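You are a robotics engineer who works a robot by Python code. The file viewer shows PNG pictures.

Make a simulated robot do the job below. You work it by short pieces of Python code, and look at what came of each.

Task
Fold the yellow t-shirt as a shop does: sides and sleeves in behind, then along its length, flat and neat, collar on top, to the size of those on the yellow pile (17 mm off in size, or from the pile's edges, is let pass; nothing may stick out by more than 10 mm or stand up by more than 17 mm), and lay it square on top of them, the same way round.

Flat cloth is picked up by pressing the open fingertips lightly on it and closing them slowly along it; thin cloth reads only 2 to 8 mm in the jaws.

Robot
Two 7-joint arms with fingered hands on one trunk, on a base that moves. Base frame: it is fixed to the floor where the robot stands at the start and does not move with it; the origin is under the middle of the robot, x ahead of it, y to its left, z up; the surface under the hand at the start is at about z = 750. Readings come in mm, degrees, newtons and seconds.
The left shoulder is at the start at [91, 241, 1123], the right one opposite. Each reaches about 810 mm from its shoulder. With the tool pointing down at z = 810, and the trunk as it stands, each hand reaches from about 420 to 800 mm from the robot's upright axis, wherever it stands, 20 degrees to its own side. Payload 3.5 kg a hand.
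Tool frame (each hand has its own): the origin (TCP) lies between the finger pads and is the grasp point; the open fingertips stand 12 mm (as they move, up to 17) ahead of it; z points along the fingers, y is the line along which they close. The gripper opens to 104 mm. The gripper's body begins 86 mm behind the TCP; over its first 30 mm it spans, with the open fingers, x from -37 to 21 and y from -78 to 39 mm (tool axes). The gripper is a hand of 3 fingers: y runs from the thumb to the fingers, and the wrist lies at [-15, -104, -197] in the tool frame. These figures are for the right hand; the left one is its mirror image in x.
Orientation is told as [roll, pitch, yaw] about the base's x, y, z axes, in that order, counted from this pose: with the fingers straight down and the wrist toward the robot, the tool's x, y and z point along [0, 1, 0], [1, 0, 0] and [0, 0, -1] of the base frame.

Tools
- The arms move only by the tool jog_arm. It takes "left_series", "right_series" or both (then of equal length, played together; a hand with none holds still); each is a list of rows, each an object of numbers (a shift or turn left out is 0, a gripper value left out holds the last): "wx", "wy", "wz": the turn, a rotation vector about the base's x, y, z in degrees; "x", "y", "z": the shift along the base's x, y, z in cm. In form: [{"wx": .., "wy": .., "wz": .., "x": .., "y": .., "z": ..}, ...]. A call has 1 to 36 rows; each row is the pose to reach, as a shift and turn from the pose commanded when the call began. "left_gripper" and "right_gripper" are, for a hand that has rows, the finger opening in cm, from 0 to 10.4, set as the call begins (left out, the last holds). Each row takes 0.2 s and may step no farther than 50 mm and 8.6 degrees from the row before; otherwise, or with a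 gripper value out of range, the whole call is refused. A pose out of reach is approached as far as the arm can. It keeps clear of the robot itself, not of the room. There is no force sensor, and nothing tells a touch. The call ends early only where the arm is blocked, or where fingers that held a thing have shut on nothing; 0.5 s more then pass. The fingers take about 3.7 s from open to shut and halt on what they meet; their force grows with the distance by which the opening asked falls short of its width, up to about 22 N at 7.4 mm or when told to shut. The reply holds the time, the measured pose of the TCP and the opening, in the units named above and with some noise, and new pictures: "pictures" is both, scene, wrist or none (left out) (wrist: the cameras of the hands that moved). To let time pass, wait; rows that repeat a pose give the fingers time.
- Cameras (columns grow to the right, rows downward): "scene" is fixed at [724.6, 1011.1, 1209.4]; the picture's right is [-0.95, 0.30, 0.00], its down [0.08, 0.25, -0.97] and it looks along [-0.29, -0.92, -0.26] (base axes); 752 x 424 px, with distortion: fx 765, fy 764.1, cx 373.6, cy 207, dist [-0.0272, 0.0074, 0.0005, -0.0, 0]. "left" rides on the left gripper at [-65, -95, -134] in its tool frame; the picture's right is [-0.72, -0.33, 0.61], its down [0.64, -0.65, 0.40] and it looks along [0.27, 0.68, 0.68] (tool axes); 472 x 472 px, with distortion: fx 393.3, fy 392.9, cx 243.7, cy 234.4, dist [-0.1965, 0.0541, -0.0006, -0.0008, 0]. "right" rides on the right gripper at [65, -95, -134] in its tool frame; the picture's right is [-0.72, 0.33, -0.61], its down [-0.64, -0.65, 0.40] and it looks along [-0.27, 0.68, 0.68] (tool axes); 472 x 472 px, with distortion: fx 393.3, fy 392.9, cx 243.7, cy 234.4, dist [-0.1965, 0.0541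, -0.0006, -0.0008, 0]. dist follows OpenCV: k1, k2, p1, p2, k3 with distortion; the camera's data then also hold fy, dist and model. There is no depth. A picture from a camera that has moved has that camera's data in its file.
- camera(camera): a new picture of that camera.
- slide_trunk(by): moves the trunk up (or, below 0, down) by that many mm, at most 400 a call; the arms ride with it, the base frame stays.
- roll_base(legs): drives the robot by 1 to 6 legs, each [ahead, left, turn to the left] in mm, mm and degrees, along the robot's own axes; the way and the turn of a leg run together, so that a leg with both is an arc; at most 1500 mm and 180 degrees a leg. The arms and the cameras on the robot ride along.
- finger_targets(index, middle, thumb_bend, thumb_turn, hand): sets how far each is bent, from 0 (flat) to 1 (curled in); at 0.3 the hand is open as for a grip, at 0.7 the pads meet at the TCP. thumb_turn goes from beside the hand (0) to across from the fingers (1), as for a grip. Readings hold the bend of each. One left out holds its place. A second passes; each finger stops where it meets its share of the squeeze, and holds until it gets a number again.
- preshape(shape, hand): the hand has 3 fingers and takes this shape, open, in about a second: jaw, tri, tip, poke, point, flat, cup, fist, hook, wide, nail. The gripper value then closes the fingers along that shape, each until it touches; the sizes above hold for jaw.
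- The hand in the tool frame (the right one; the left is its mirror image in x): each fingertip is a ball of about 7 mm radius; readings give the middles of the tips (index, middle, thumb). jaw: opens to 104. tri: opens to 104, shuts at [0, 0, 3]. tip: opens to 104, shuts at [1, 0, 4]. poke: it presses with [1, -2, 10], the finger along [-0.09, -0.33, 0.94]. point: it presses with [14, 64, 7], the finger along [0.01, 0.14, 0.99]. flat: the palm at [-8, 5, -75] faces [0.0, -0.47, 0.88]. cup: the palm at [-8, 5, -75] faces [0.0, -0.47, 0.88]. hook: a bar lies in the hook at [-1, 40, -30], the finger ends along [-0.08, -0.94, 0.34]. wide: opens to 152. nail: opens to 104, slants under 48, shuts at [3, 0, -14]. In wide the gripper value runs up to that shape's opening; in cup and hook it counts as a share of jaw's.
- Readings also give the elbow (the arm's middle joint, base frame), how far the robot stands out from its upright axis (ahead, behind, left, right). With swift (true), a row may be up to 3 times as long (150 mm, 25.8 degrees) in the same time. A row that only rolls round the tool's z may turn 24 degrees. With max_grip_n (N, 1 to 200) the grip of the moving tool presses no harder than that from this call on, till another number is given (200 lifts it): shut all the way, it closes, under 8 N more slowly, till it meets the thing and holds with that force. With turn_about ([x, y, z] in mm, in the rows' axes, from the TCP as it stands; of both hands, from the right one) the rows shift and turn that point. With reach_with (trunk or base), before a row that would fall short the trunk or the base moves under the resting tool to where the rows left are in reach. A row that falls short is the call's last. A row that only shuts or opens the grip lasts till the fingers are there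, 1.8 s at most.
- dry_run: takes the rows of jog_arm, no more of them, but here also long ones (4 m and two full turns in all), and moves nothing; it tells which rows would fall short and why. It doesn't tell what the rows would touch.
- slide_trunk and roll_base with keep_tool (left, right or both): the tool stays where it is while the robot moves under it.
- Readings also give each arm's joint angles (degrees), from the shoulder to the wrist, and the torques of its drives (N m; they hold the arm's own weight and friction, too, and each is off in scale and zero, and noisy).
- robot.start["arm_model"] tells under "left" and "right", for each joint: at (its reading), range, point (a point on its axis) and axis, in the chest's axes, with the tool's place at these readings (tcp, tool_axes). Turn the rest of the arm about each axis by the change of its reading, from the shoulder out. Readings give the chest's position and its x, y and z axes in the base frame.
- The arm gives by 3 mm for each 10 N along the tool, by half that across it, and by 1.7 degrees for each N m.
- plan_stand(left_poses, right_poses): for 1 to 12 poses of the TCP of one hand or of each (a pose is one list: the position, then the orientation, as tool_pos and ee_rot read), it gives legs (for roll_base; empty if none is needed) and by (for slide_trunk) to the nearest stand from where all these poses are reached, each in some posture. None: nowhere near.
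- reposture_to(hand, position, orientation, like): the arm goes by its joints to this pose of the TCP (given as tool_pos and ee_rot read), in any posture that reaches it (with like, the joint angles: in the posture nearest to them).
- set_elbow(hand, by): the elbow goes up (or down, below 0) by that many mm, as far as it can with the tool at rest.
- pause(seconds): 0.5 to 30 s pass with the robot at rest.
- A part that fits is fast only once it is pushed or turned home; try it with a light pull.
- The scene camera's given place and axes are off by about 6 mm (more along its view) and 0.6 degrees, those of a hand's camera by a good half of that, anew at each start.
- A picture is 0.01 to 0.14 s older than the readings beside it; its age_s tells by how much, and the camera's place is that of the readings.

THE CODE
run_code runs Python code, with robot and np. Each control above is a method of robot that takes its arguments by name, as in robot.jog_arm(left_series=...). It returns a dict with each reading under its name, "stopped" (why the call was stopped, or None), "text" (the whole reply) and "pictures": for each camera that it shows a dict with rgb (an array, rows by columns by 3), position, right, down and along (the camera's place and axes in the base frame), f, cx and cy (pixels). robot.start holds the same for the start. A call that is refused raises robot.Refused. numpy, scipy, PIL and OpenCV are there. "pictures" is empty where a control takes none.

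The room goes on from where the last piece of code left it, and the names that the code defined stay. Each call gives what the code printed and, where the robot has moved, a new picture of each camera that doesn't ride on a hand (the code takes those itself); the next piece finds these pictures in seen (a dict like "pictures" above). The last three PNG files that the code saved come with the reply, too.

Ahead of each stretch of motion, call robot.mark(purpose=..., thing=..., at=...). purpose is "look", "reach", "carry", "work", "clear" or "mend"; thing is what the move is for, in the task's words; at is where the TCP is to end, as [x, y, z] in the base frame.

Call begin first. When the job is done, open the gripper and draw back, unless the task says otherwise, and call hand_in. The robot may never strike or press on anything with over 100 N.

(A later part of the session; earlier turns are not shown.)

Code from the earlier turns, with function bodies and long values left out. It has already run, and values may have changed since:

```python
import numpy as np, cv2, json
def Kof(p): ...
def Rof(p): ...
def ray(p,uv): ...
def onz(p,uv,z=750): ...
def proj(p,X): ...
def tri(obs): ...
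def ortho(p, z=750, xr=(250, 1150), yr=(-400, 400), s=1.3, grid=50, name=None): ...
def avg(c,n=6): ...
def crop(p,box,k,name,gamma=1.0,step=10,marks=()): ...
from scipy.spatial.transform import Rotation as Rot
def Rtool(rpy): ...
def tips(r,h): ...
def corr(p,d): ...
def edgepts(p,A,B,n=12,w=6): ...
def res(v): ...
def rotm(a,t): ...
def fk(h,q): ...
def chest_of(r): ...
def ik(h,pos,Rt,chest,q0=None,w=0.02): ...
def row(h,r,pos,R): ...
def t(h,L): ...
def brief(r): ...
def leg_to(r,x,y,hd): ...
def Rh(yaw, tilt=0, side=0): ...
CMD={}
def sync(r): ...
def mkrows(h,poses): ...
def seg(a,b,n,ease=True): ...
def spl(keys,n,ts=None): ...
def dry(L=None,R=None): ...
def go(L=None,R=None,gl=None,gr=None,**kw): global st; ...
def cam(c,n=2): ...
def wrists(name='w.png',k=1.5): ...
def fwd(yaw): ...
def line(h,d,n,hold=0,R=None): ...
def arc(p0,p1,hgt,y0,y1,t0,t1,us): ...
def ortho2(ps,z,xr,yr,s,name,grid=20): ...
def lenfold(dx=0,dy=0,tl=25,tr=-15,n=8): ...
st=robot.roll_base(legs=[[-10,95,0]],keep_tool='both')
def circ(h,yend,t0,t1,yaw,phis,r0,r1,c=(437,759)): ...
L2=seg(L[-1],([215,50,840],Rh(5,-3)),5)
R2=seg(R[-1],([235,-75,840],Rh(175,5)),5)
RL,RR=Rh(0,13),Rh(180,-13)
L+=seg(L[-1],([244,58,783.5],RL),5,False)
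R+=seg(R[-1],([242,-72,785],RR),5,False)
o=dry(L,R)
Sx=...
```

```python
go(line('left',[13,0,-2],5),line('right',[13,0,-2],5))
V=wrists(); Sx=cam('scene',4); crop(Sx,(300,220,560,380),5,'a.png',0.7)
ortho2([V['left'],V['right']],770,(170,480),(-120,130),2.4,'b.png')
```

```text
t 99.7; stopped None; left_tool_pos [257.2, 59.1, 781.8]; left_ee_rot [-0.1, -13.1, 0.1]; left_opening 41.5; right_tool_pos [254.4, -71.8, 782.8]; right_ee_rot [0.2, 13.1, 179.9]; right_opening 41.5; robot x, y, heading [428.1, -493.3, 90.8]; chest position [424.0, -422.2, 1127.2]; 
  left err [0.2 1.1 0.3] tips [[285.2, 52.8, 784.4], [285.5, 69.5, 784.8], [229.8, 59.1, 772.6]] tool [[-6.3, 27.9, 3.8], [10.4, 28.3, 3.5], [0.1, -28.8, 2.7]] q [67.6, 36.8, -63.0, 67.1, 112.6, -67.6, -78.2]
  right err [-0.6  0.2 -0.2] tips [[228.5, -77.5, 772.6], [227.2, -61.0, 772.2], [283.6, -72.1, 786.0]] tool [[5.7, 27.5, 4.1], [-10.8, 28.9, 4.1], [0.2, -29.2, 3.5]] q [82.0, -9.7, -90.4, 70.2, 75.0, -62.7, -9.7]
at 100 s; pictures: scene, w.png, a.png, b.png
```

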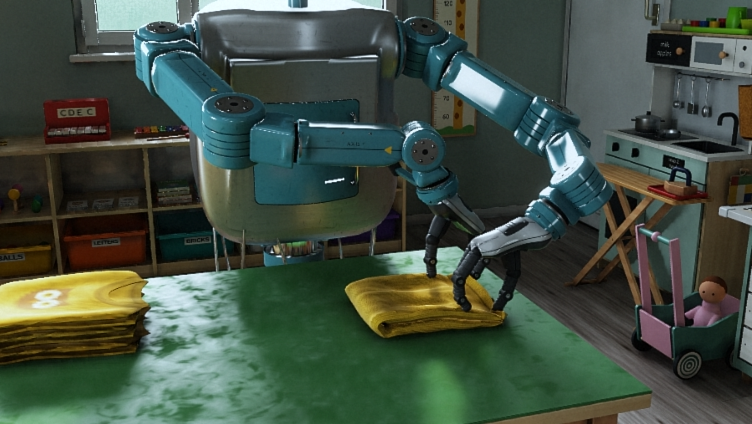

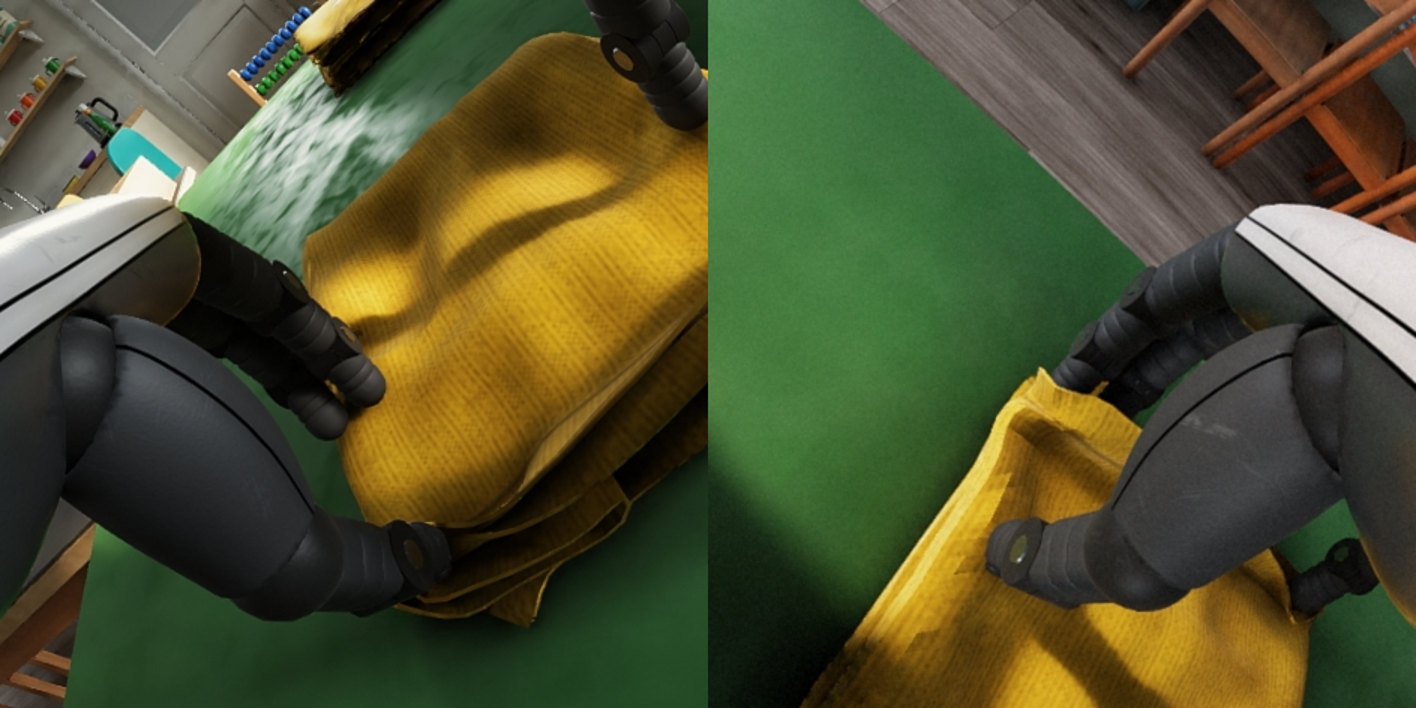

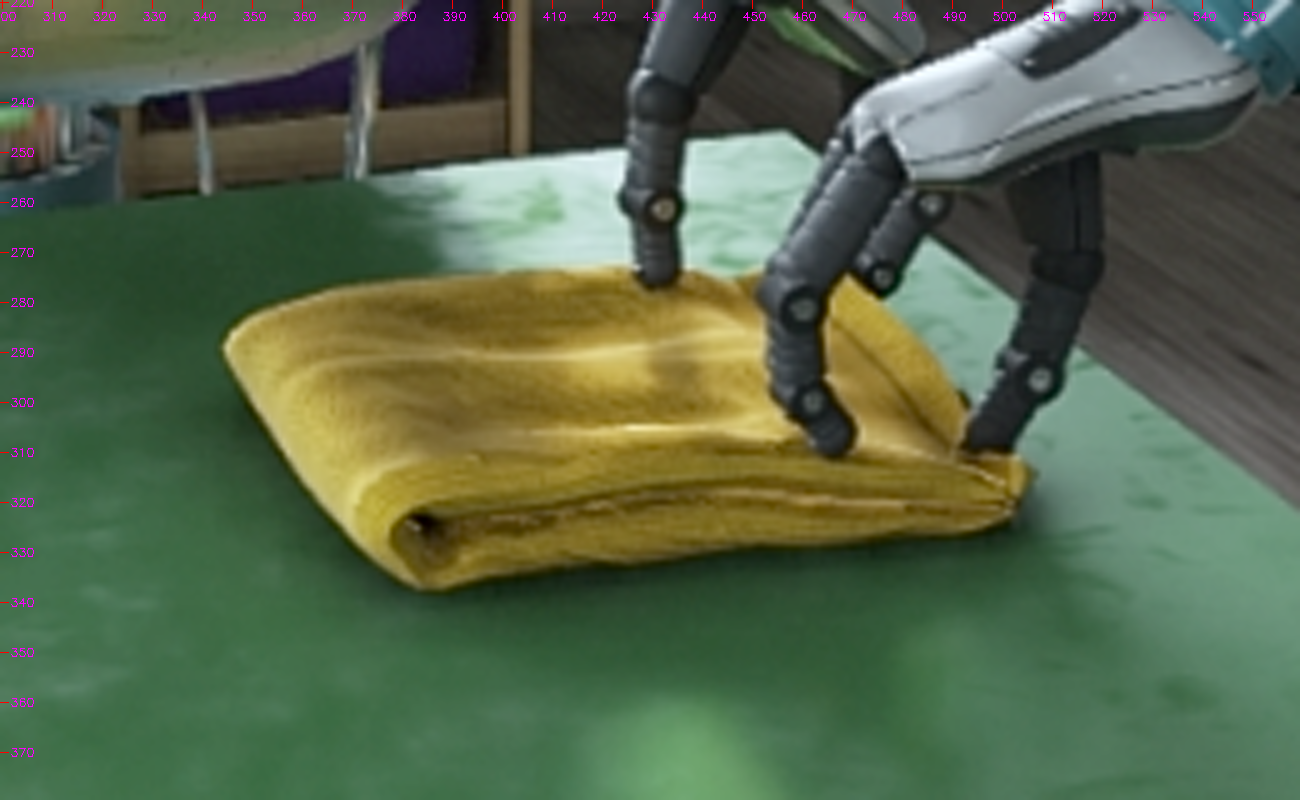

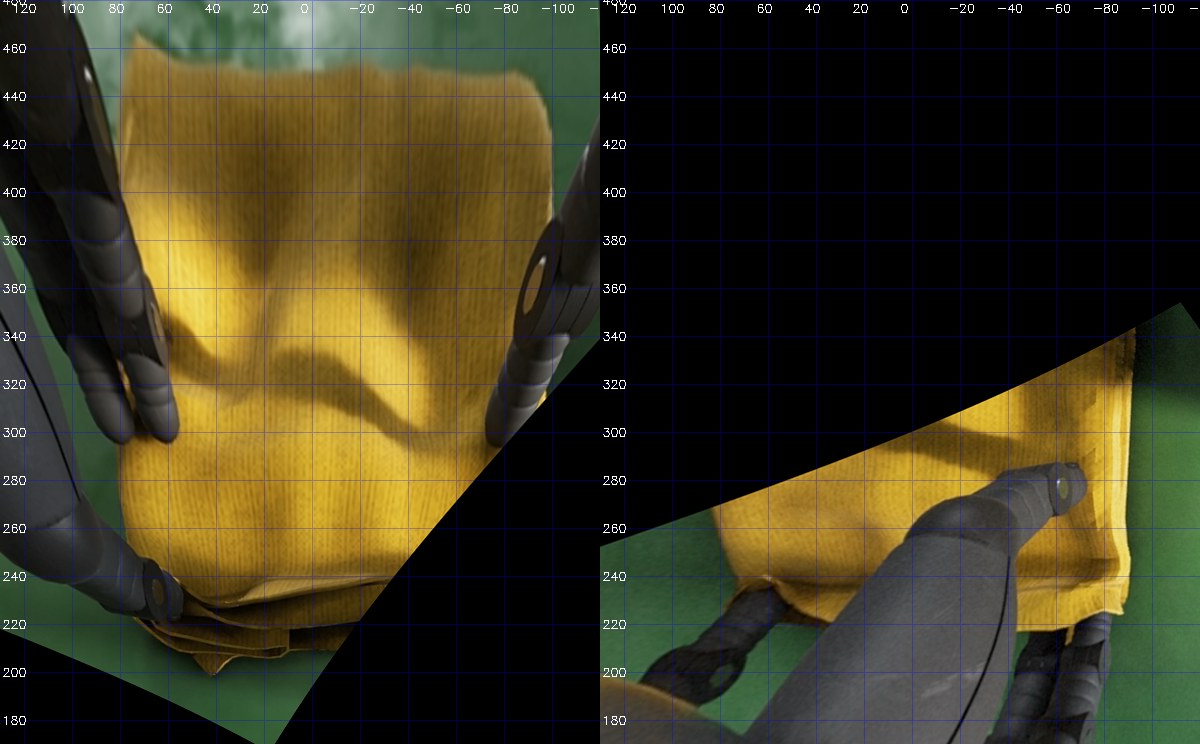

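```python
def qs(h,poses,chest=None,q0=None,show=True):
    ch=chest_of(st) if chest is None else chest; q=np.array(st[h+'_joint angles']) if q0 is None else q0; out=[]
    for p,R in poses:
        q,e,a=ik(h,p,R,ch,q); out.append(q)
        if show: print(np.round(p),q.round(),round(e,1),round(a,1))
    return out
Rpick=Rh(180,-100)
keysL=[CMD['left'],([225,58,800],Rh(5,12)),([150,40,850],Rh(45,0)),([80,10,850],Rh(110,-35)),([30,-8,815],Rh(160,-75)),([10,-8,775],Rpick)]
L=spl(keysL,32)
keysR=[CMD['right'],([232,-72,800],Rh(180,-10)),([290,-40,830],Rh(172,-3)),([345,-10,805],Rh(165,1.5))]
R=spl(keysR,10); R+= [R[-1]]*22
for s in (L,R):
    a=[CMD['left' if s is L else 'right']]+s
    print(max(np.linalg.norm(np.array(a[i+1][0])-a[i][0]) for i in range(len(s))),max(np.degrees(Rot.from_matrix(a[i+1][1]@a[i][1].T).magnitude()) for i in range(len(s))))
dry(L,R)
qs('left',L[3::4]+[([120,-8,760],Rpick)]);
dry(R=R[:10]+[([345,-10,771],Rh(165,1.5)),([213,-10,771],Rh(165,1.5))]);
```

```text
26.524082867388433 8.1058879978708
25.354053847600667 2.939812720191132
left hand would fall short: row 29, 30, 31, 32 (row 29: the arm is stretched; short by 5.0 mm and 3.0 degrees; the last pose is in reach with the trunk moved by -150.0 mm; with reach_with the robot looks for a place from which the rows are in reach)
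left fingertips at the last pose, as now bent (base frame): [[19.0, -1.0, 748.0], [19.0, -18.0, 748.0], [8.0, -7.0, 804.0]]
right fingertips at the last pose, as now bent (base frame): [[316.0, -8.0, 802.0], [320.0, 8.0, 802.0], [373.0, -17.0, 801.0]]
[192.  55. 824.] [ 68.  52. -63.  84. 107. -59. -56.] 0.0 0.0
[153.  41. 850.] [ 69.  62. -63. 102.  85. -55. -15.] 0.0 0.0
[119.  28. 850.] [ 73.  62. -64. 101.  75. -69.  17.] 0.0 0.0
[ 91.  15. 850.] [ 78.  58. -66.  93.  75. -86.  41.] 0.0 0.0
[ 64.   3. 846.] [ 77.  56. -65.  76.  86. -95.  52.] 0.0 0.0
[ 40.  -7. 826.] [ 72.  54. -61.  55. 100. -98.  56.] 0.0 0.0
[ 22.  -8. 803.] [  69.   45.  -56.   23.  108. -104.   49.] 0.0 0.0
[ 10.  -8. 775.] [  61.   43.  -46.   11.  117. -104.   48.] 11.4 4.6
[120  -8 760] [ 46.  46. -43.  46. 124. -88.  65.] 0.0 0.0
every row is in reach
right fingertips at the last pose, as now bent (base frame): [[184.0, -8.0, 768.0], [188.0, 8.0, 768.0], [241.0, -17.0, 767.0]]
at 100 s; pictures: scene
```

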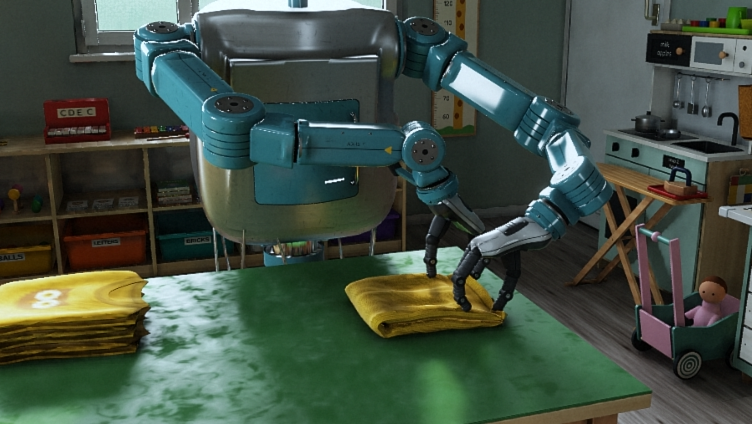

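```python
Rpick=Rh(180,-92)
keysL=[CMD['left'],([225,58,800],Rh(5,12)),([160,40,850],Rh(45,0)),([95,10,850],Rh(110,-35)),([60,-8,820],Rh(160,-72)),([48,-8,778],Rpick)]
L=spl(keysL,31); R=spl(keysR,12); R+=[R[-1]]*19
o=dry(L+[([122,-8,755],Rh(180,-105))],R+[R[-1]])
if 'every row' in o['text']:
    robot.mark(purpose='reach',thing='yellow t-shirt (folded; to slide it over the edge and take it)',at=[48,-8,778])
    go(L,R,gl=90)
    V=wrists(); Sx=cam('scene',4); crop(Sx,(300,220,620,380),4,'a.png',0.7)
    ortho2([V['left'],V['right']],768,(120,480),(-130,120),2.4,'b.png')
```

```text
every row is in reach
left fingertips at the last pose, as now bent (base frame): [[133.0, -1.0, 729.0], [133.0, -18.0, 729.0], [117.0, -7.0, 783.0]]
right fingertips at the last pose, as now bent (base frame): [[316.0, -8.0, 802.0], [320.0, 8.0, 802.0], [373.0, -17.0, 801.0]]
t 106.5; stopped None; left_tool_pos [48.3, -7.2, 778.2]; left_ee_rot [-175.7, 88.0, 4.2]; left_opening 90.5; right_tool_pos [344.8, -9.8, 804.9]; right_ee_rot [-0.1, -1.4, 164.9]; right_opening 41.5; robot x, y, heading [428.1, -493.3, 90.8]; chest position [423.8, -421.9, 1126.3]; 
  left err [0.3 0.8 0.2] tips [[54.2, -0.9, 726.2], [53.6, -18.5, 726.0], [49.2, -7.0, 831.2]] tool [[-6.2, 52.2, 4.1], [11.4, 52.3, 3.5], [-0.3, -52.9, 2.7]] q [56.2, 52.2, -55.9, 39.2, 126.9, -91.6, 60.7]
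  right err [-0.2  0.2 -0.1] tips [[316.7, -8.1, 801.5], [319.6, 8.2, 801.5], [372.9, -17.6, 800.7]] tool [[5.7, 27.5, 4.1], [-10.8, 28.9, 4.1], [0.2, -29.2, 3.5]] q [79.1, 15.9, -84.2, 91.2, 68.4, -51.4, -0.1]
at 106 s; pictures: scene, w.png, a.png, b.png
```

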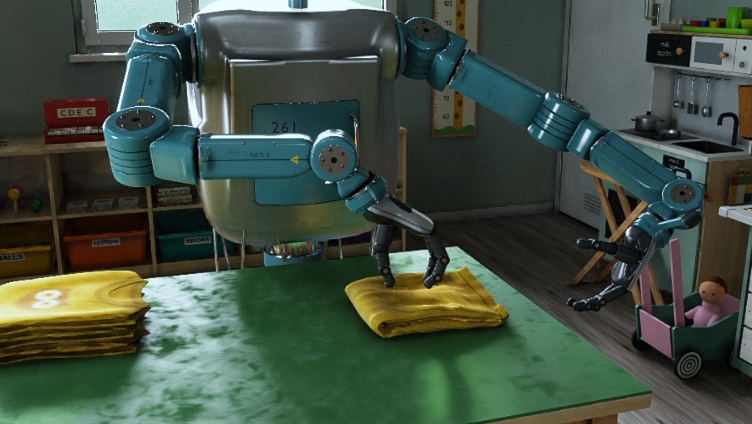

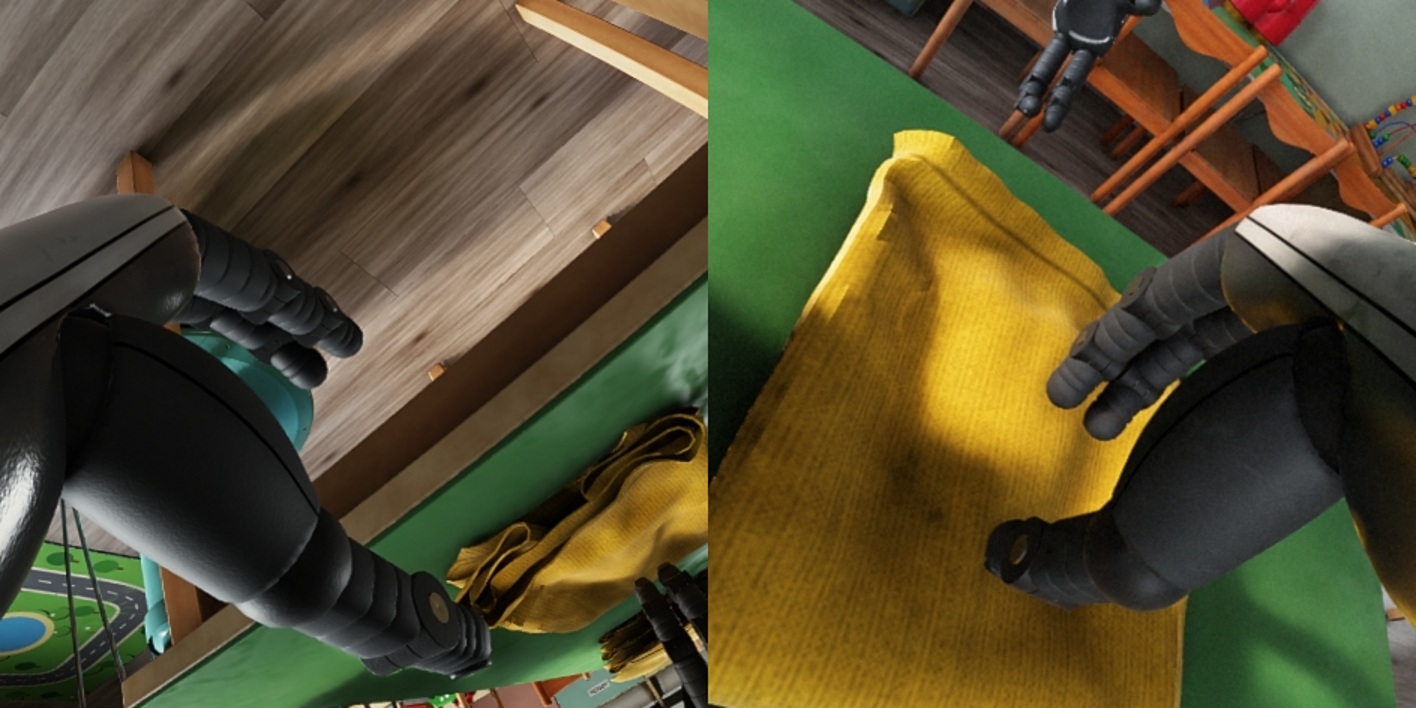

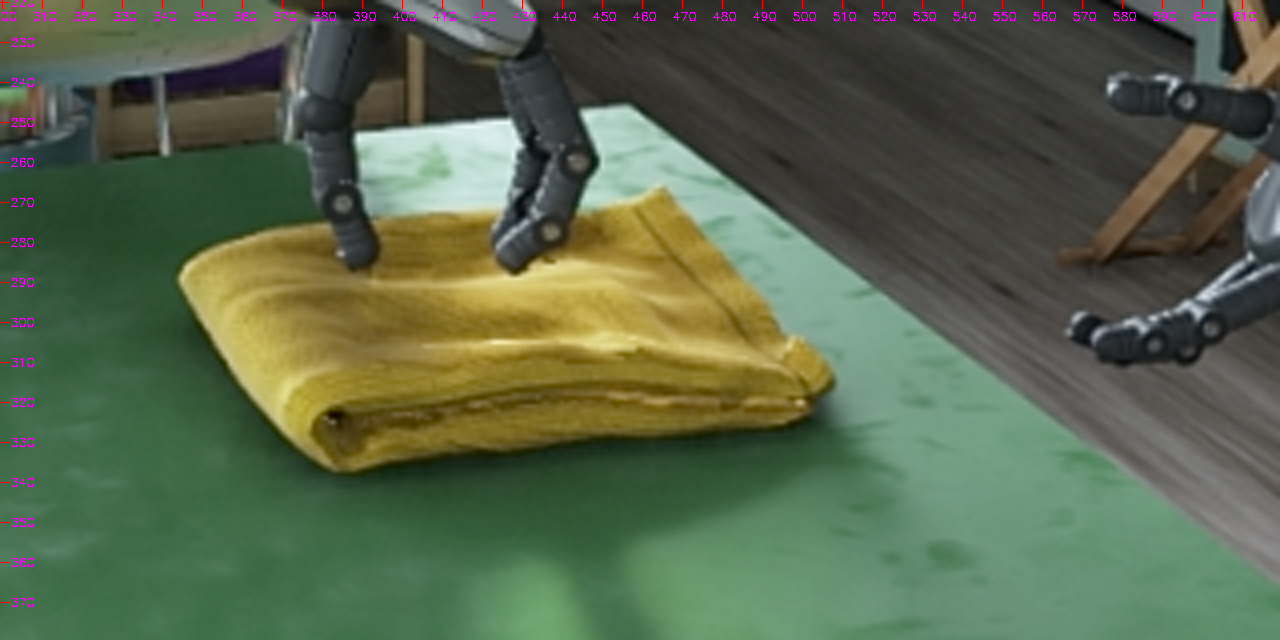

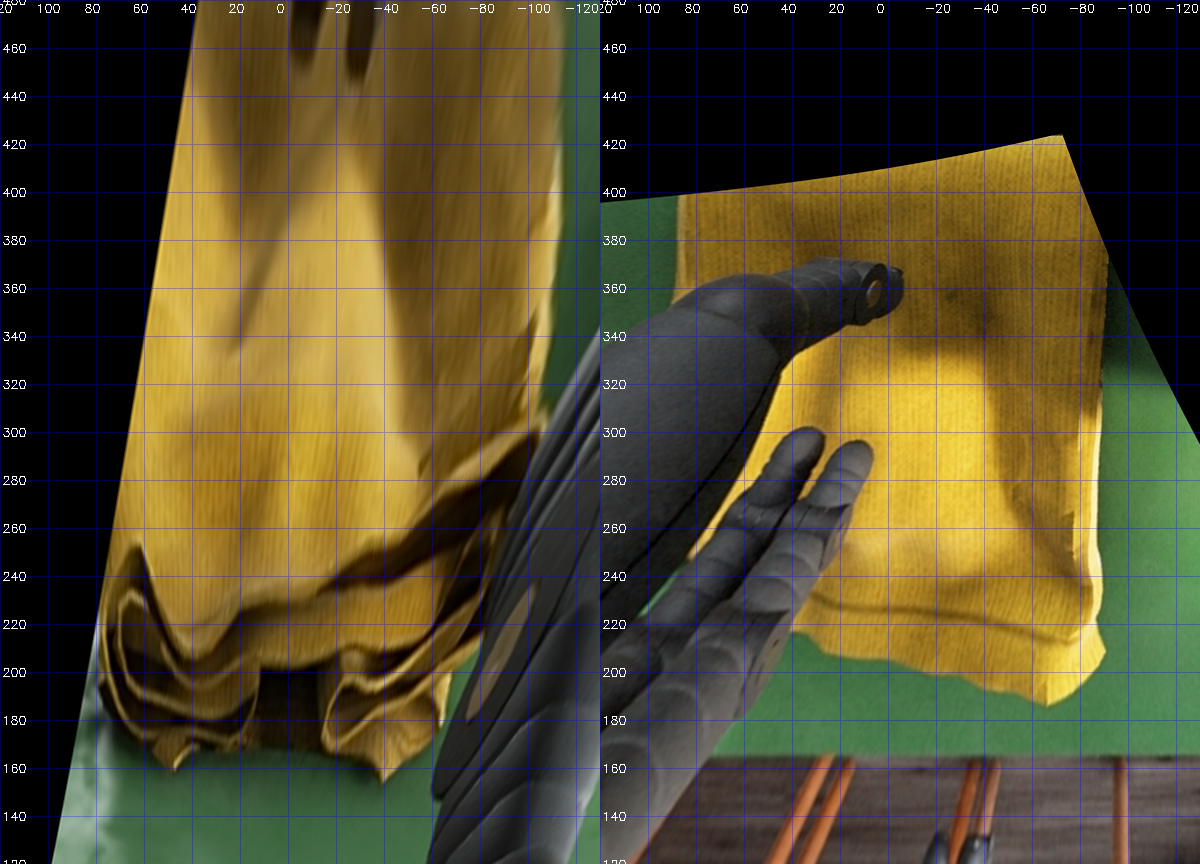

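```python
robot.mark(purpose='carry',thing='yellow t-shirt (slide to the table edge)',at=[213,-10,769])
Rr=Rh(165,1.5)
go(R=seg(CMD['right'],([345,-10,768.5],Rr),4))
go(R=seg(CMD['right'],([285,-10,768.5],Rr),6))
V=wrists(); Sx=cam('scene',4); crop(Sx,(300,220,620,380),4,'a.png',0.7)
```

```text
t 107.7; stopped None; left_tool_pos [48.5, -7.5, 778.1]; left_ee_rot [-176.2, 88.2, 3.7]; left_opening 90.5; right_tool_pos [344.5, -9.4, 770.7]; right_ee_rot [-0.2, -1.5, 165.0]; right_opening 41.8; robot x, y, heading [428.2, -493.3, 90.8]; chest position [424.1, -422.3, 1126.6]; 
  right err [-0.5  0.6  2.2] tips [[316.4, -7.7, 767.3], [319.3, 8.6, 767.4], [372.6, -17.1, 766.4]] tool [[5.7, 27.5, 4.1], [-10.8, 28.9, 4.1], [0.2, -29.2, 3.5]] q [76.4, 15.1, -86.5, 87.7, 67.0, -47.4, -2.1]
t 109.5; stopped None; left_tool_pos [48.5, -7.5, 778.2]; left_ee_rot [-176.2, 88.2, 3.7]; left_opening 90.5; right_tool_pos [284.7, -9.6, 770.4]; right_ee_rot [-0.2, -1.4, 164.9]; right_opening 43.2; robot x, y, heading [428.1, -493.3, 90.8]; chest position [424.1, -422.3, 1126.5]; 
  right err [-0.3  0.4  1.9] tips [[255.9, -8.0, 768.1], [260.5, 8.2, 768.1], [310.9, -17.1, 768.0]] tool [[6.0, 28.2, 3.0], [-10.9, 27.9, 3.0], [0.4, -27.3, 1.7]] q [76.3, 4.0, -86.3, 77.4, 65.5, -47.9, -1.1]
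at 110 s; pictures: scene, w.png, a.png
```

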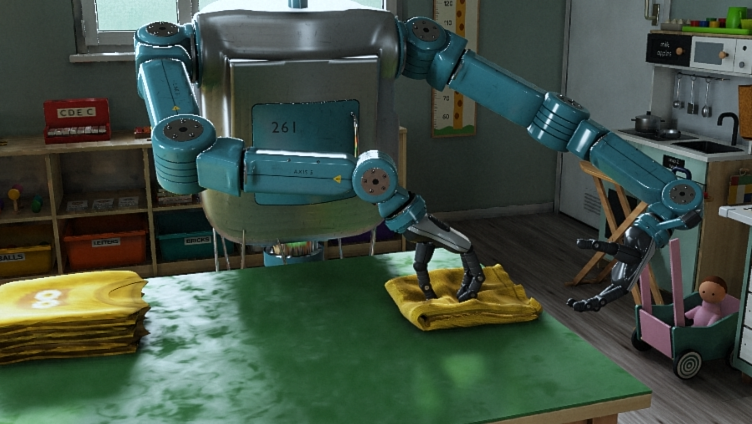

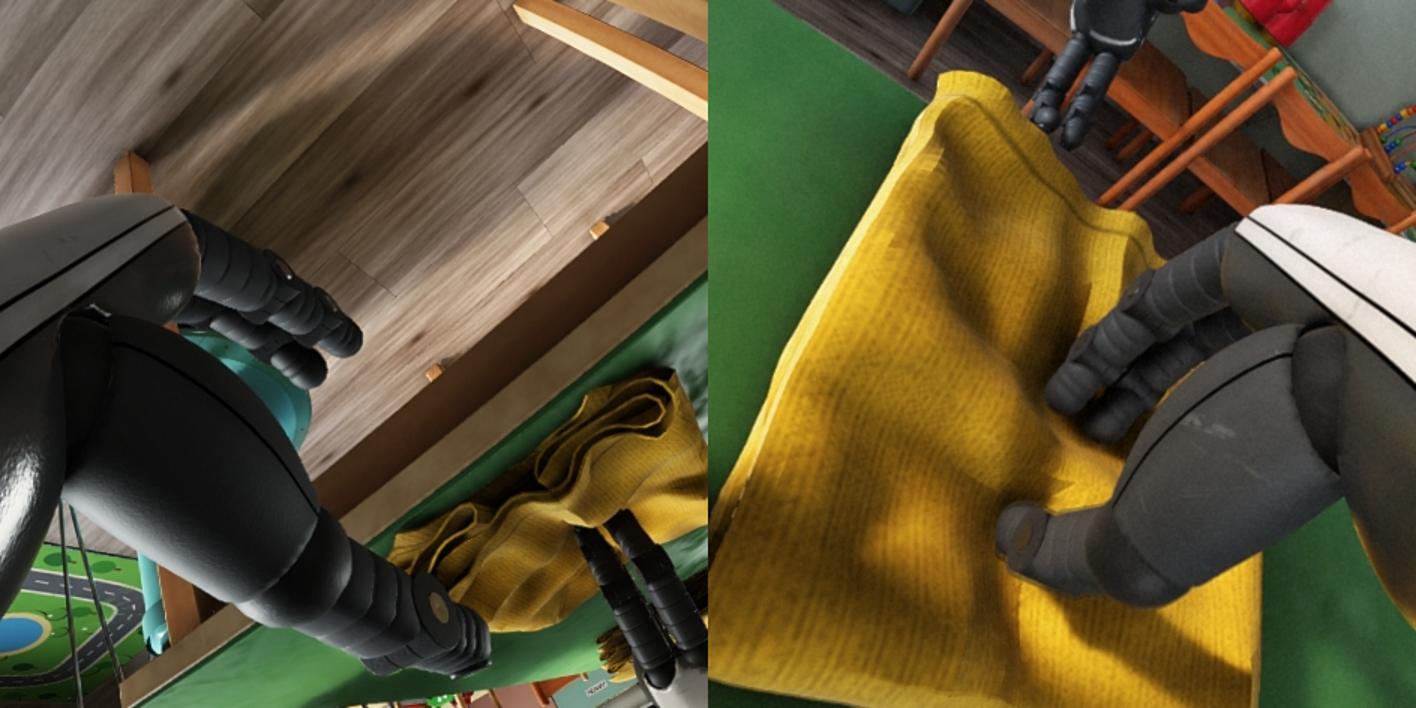

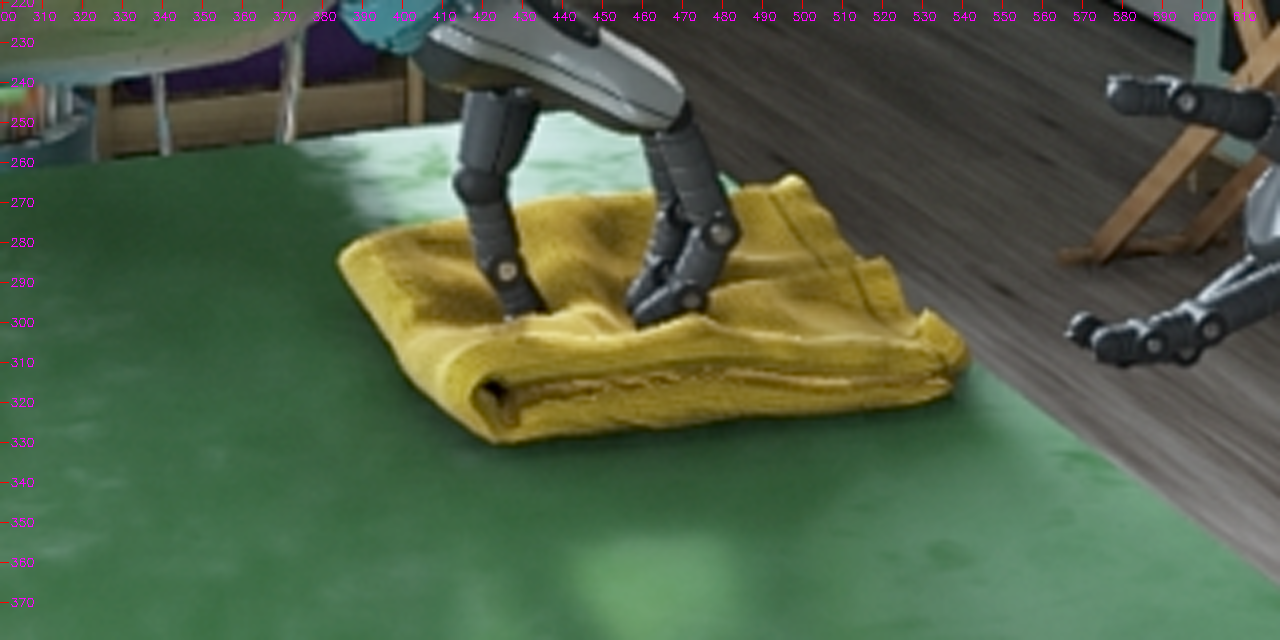

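```python
print(onz(Sx,(424,329),753),onz(Sx,(385,337),753))
go(R=seg(CMD['right'],([214,-10,769.5],Rr),7))
V=wrists(); Sx=cam('scene',4); crop(Sx,(400,220,660,380),5,'a.png',0.7)
crop(V['left'],(150,200,472,472),4,'b.png',0.7,step=20)
```

```text
[346.35489671  58.86364852 753.        ] [408.40256636  67.54372127 753.        ]
t 112.2; stopped None; left_tool_pos [48.5, -7.4, 778.1]; left_ee_rot [-176.5, 88.2, 3.4]; left_opening 90.5; right_tool_pos [214.1, -9.9, 771.2]; right_ee_rot [-0.2, -1.4, 165.0]; right_opening 33.9; robot x, y, heading [428.1, -493.3, 90.8]; chest position [424.1, -422.4, 1127.0]; 
  right err [0.1 0.1 1.7] tips [[189.9, -9.9, 768.6], [194.0, 6.5, 768.3], [239.3, -16.5, 767.6]] tool [[6.3, 23.3, 3.1], [-10.6, 23.6, 3.5], [-0.1, -26.1, 3.0]] q [76.9, -10.6, -86.6, 60.1, 67.6, -46.5, -4.3]
at 112 s; pictures: scene, w.png, a.png, b.png
```

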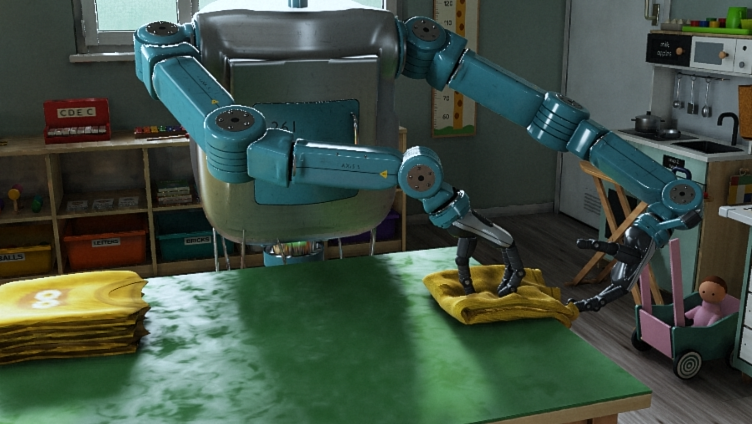

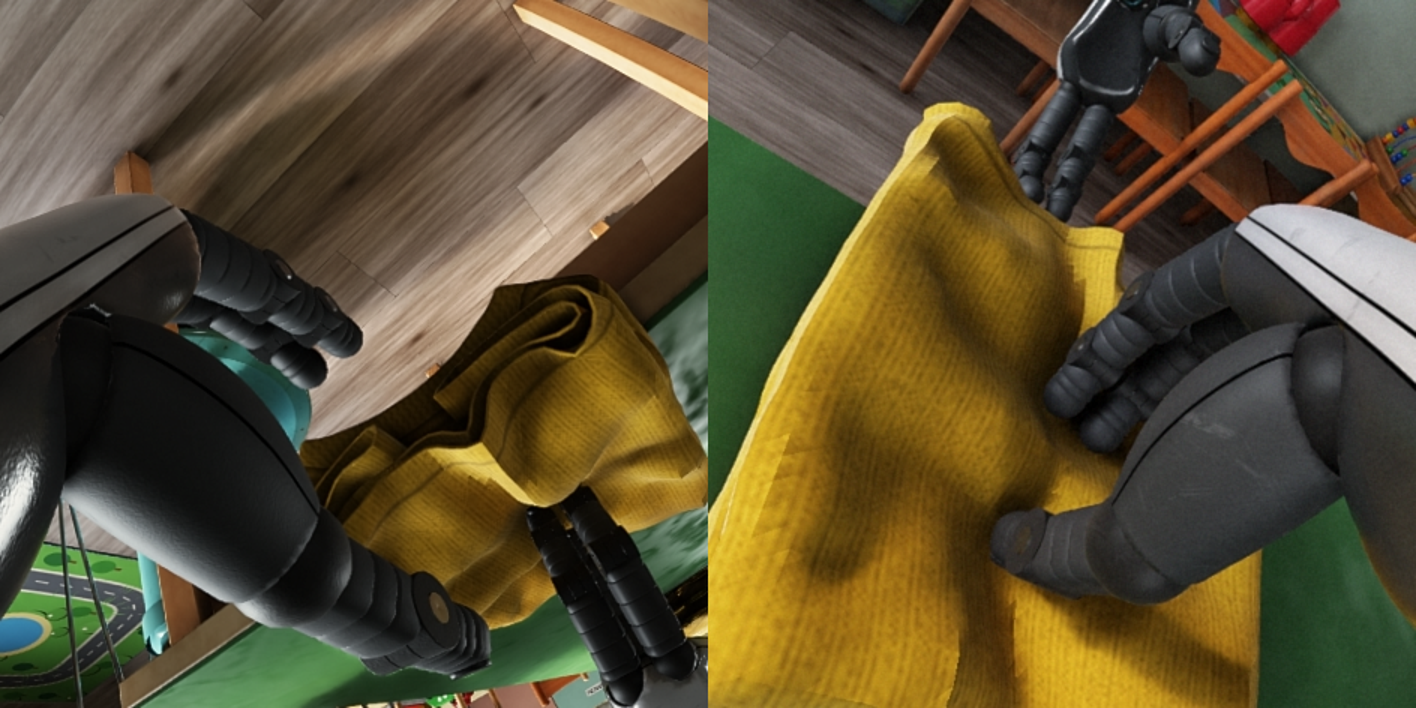

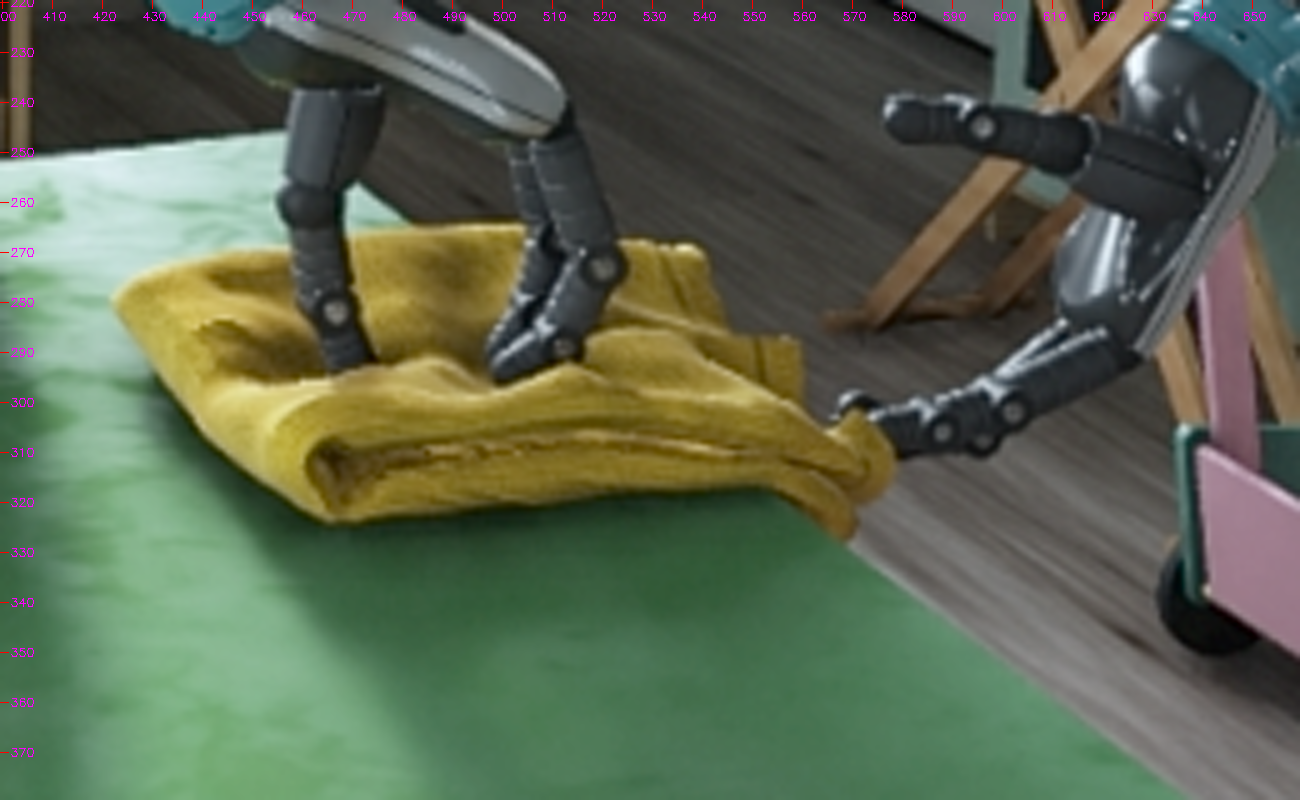

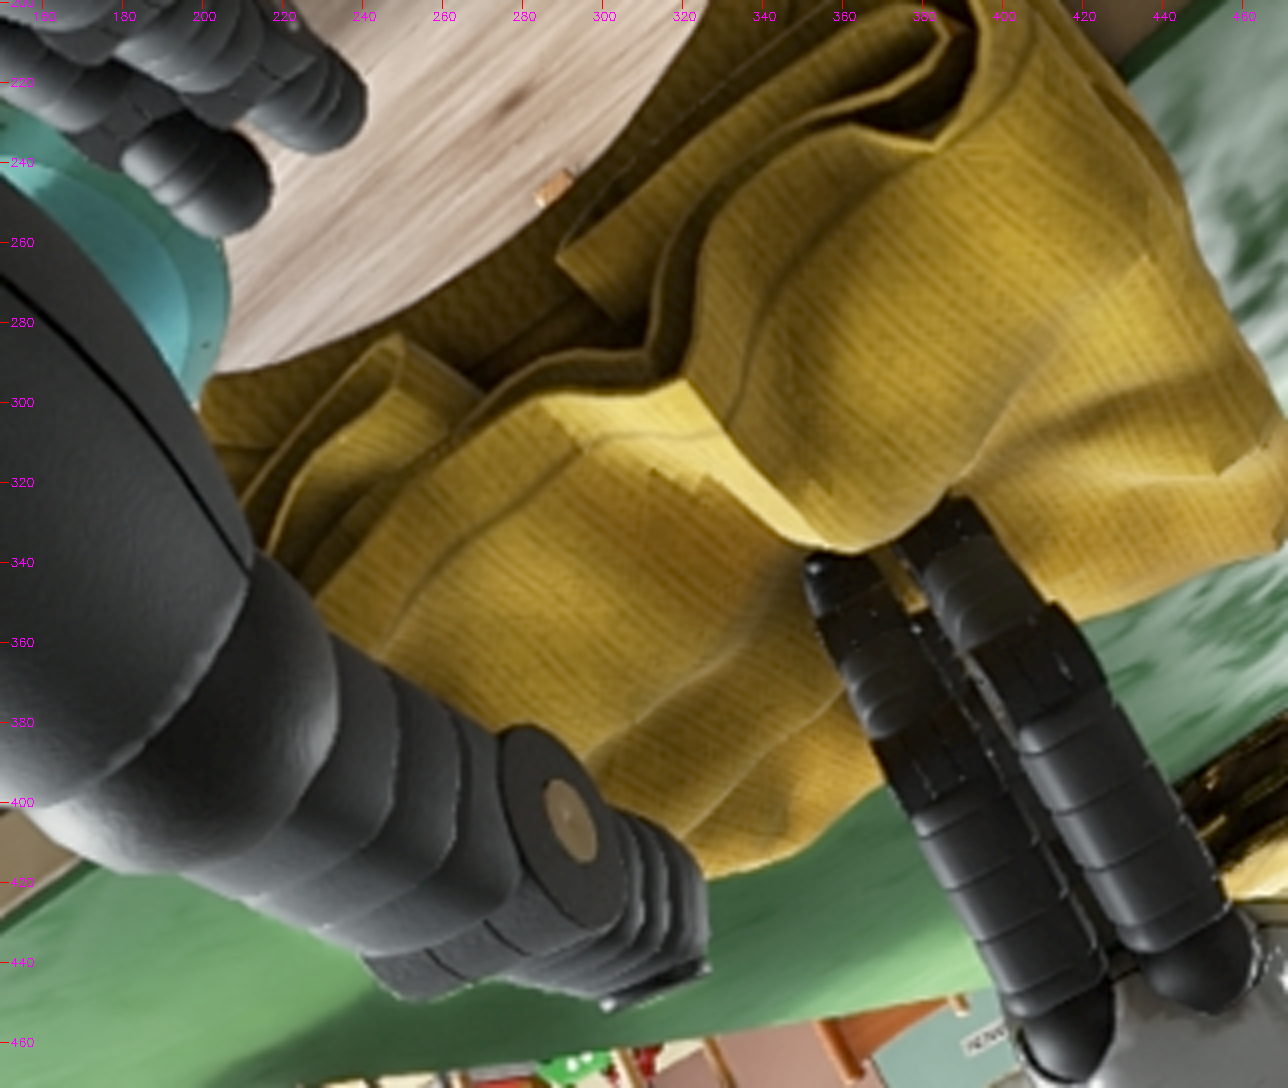

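```python
Vl,Vr=V['left'],V['right']
print('far collar tip',tri([(Sx,(569,328)),(Vl,(333,190))]))
print('hem bump',tri([(Sx,(559,287)),(Vl,(320,295)),(Vr,(276,155))]))
print('far hem corner top',tri([(Sx,(570,302)),(Vl,(383,236))]))
def onx(p,uv,x):
    o,d=ray(p,uv); return o+d*(x-o[0])/d[0]
for n,uv in [('flap far end',(289,264)),('flap near end',(247,284)),('collar mid',(265,277)),('near tip',(200,294))]:
    print(n,[onx(Vl,uv,x).round().tolist() for x in (85,95,105)])
print('table edge',onz(Vl,(280,315),750.5),onz(Vl,(432,219),750.5),onz(Vl,(240/1.5,612/1.5),750.5))
ortho2([Vl,Vr],775,(60,320),(-130,120),2.6,'b.png')
```

```text
far collar tip (array([ 98.18676156,  47.38602224, 715.05102735]), [0.6, 0.6])
hem bump (array([ 94.56658284,   8.56098793, 768.24208259]), [2.5, 2.9, 2.2])
far hem corner top (array([101.25880979,  51.30692152, 759.42300179]), [2.0, 2.0])
flap far end [[85.0, 6.0, 744.0], [95.0, 3.0, 737.0], [105.0, -0.0, 730.0]]
flap near end [[85.0, -22.0, 736.0], [95.0, -26.0, 728.0], [105.0, -31.0, 721.0]]
collar mid [[85.0, -10.0, 740.0], [95.0, -14.0, 733.0], [105.0, -18.0, 726.0]]
near tip [[85.0, -54.0, 718.0], [95.0, -60.0, 710.0], [105.0, -67.0, 701.0]]
table edge [109.80423719 -22.58523944 750.5       ] [135.28807388  80.44853812 750.5       ] [ 112.03562525 -136.60586338  750.5       ]
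at 112 s; pictures: b.png
```

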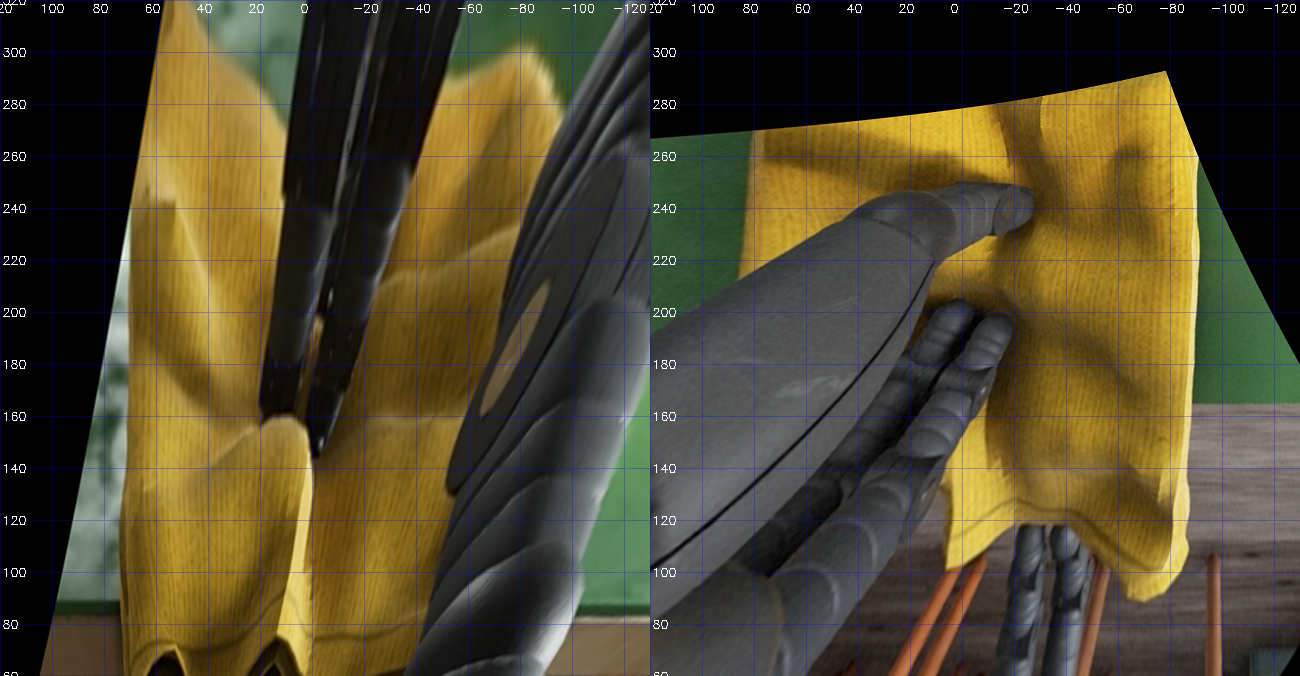

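```python
robot.mark(purpose='reach',thing='yellow t-shirt (collar end, all layers)',at=[120,-10,746])
L=spl([CMD['left'],([64,-10,748],Rh(180,-90)),([92,-10,744],Rh(180,-94)),([120,-10,745],Rh(180,-100))],10)
R=[CMD['right']]*6+seg(CMD['right'],([206,-10,769.5],Rr),4)
o=dry(L,R)
if 'every row' in o['text']:
    go(L,R)
    V=wrists(); Sx=cam('scene',4); crop(Sx,(400,220,660,380),5,'a.png',0.7)
```

```text
every row is in reach
left fingertips at the last pose, as now bent (base frame): [[133.0, -3.0, 694.0], [133.0, -20.0, 694.0], [114.0, -9.0, 797.0]]
right fingertips at the last pose, as now bent (base frame): [[181.0, -9.0, 767.0], [186.0, 7.0, 766.0], [231.0, -17.0, 766.0]]
t 114.7; stopped None; left_tool_pos [120.4, -9.1, 744.8]; left_ee_rot [-179.3, 80.0, 0.5]; left_opening 90.5; right_tool_pos [205.9, -9.5, 771.2]; right_ee_rot [-0.2, -1.4, 164.9]; right_opening 33.9; robot x, y, heading [428.1, -493.3, 90.8]; chest position [424.1, -422.4, 1127.0]; 
  left err [ 0.4  0.9 -0.2] tips [[133.5, -2.8, 694.1], [132.9, -20.4, 693.9], [113.9, -8.9, 797.4]] tool [[-6.2, 52.2, 4.1], [11.4, 52.3, 3.5], [-0.3, -52.9, 2.7]] q [50.6, 45.8, -56.7, 40.9, 133.5, -86.1, 59.0]
  right err [-0.1  0.5  1.7] tips [[181.7, -9.5, 768.6], [185.8, 6.9, 768.3], [231.0, -16.2, 767.6]] tool [[6.3, 23.3, 3.1], [-10.6, 23.6, 3.5], [-0.1, -26.1, 3.0]] q [76.8, -12.5, -86.3, 57.4, 68.0, -46.3, -5.3]
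at 115 s; pictures: scene, w.png, a.png
```

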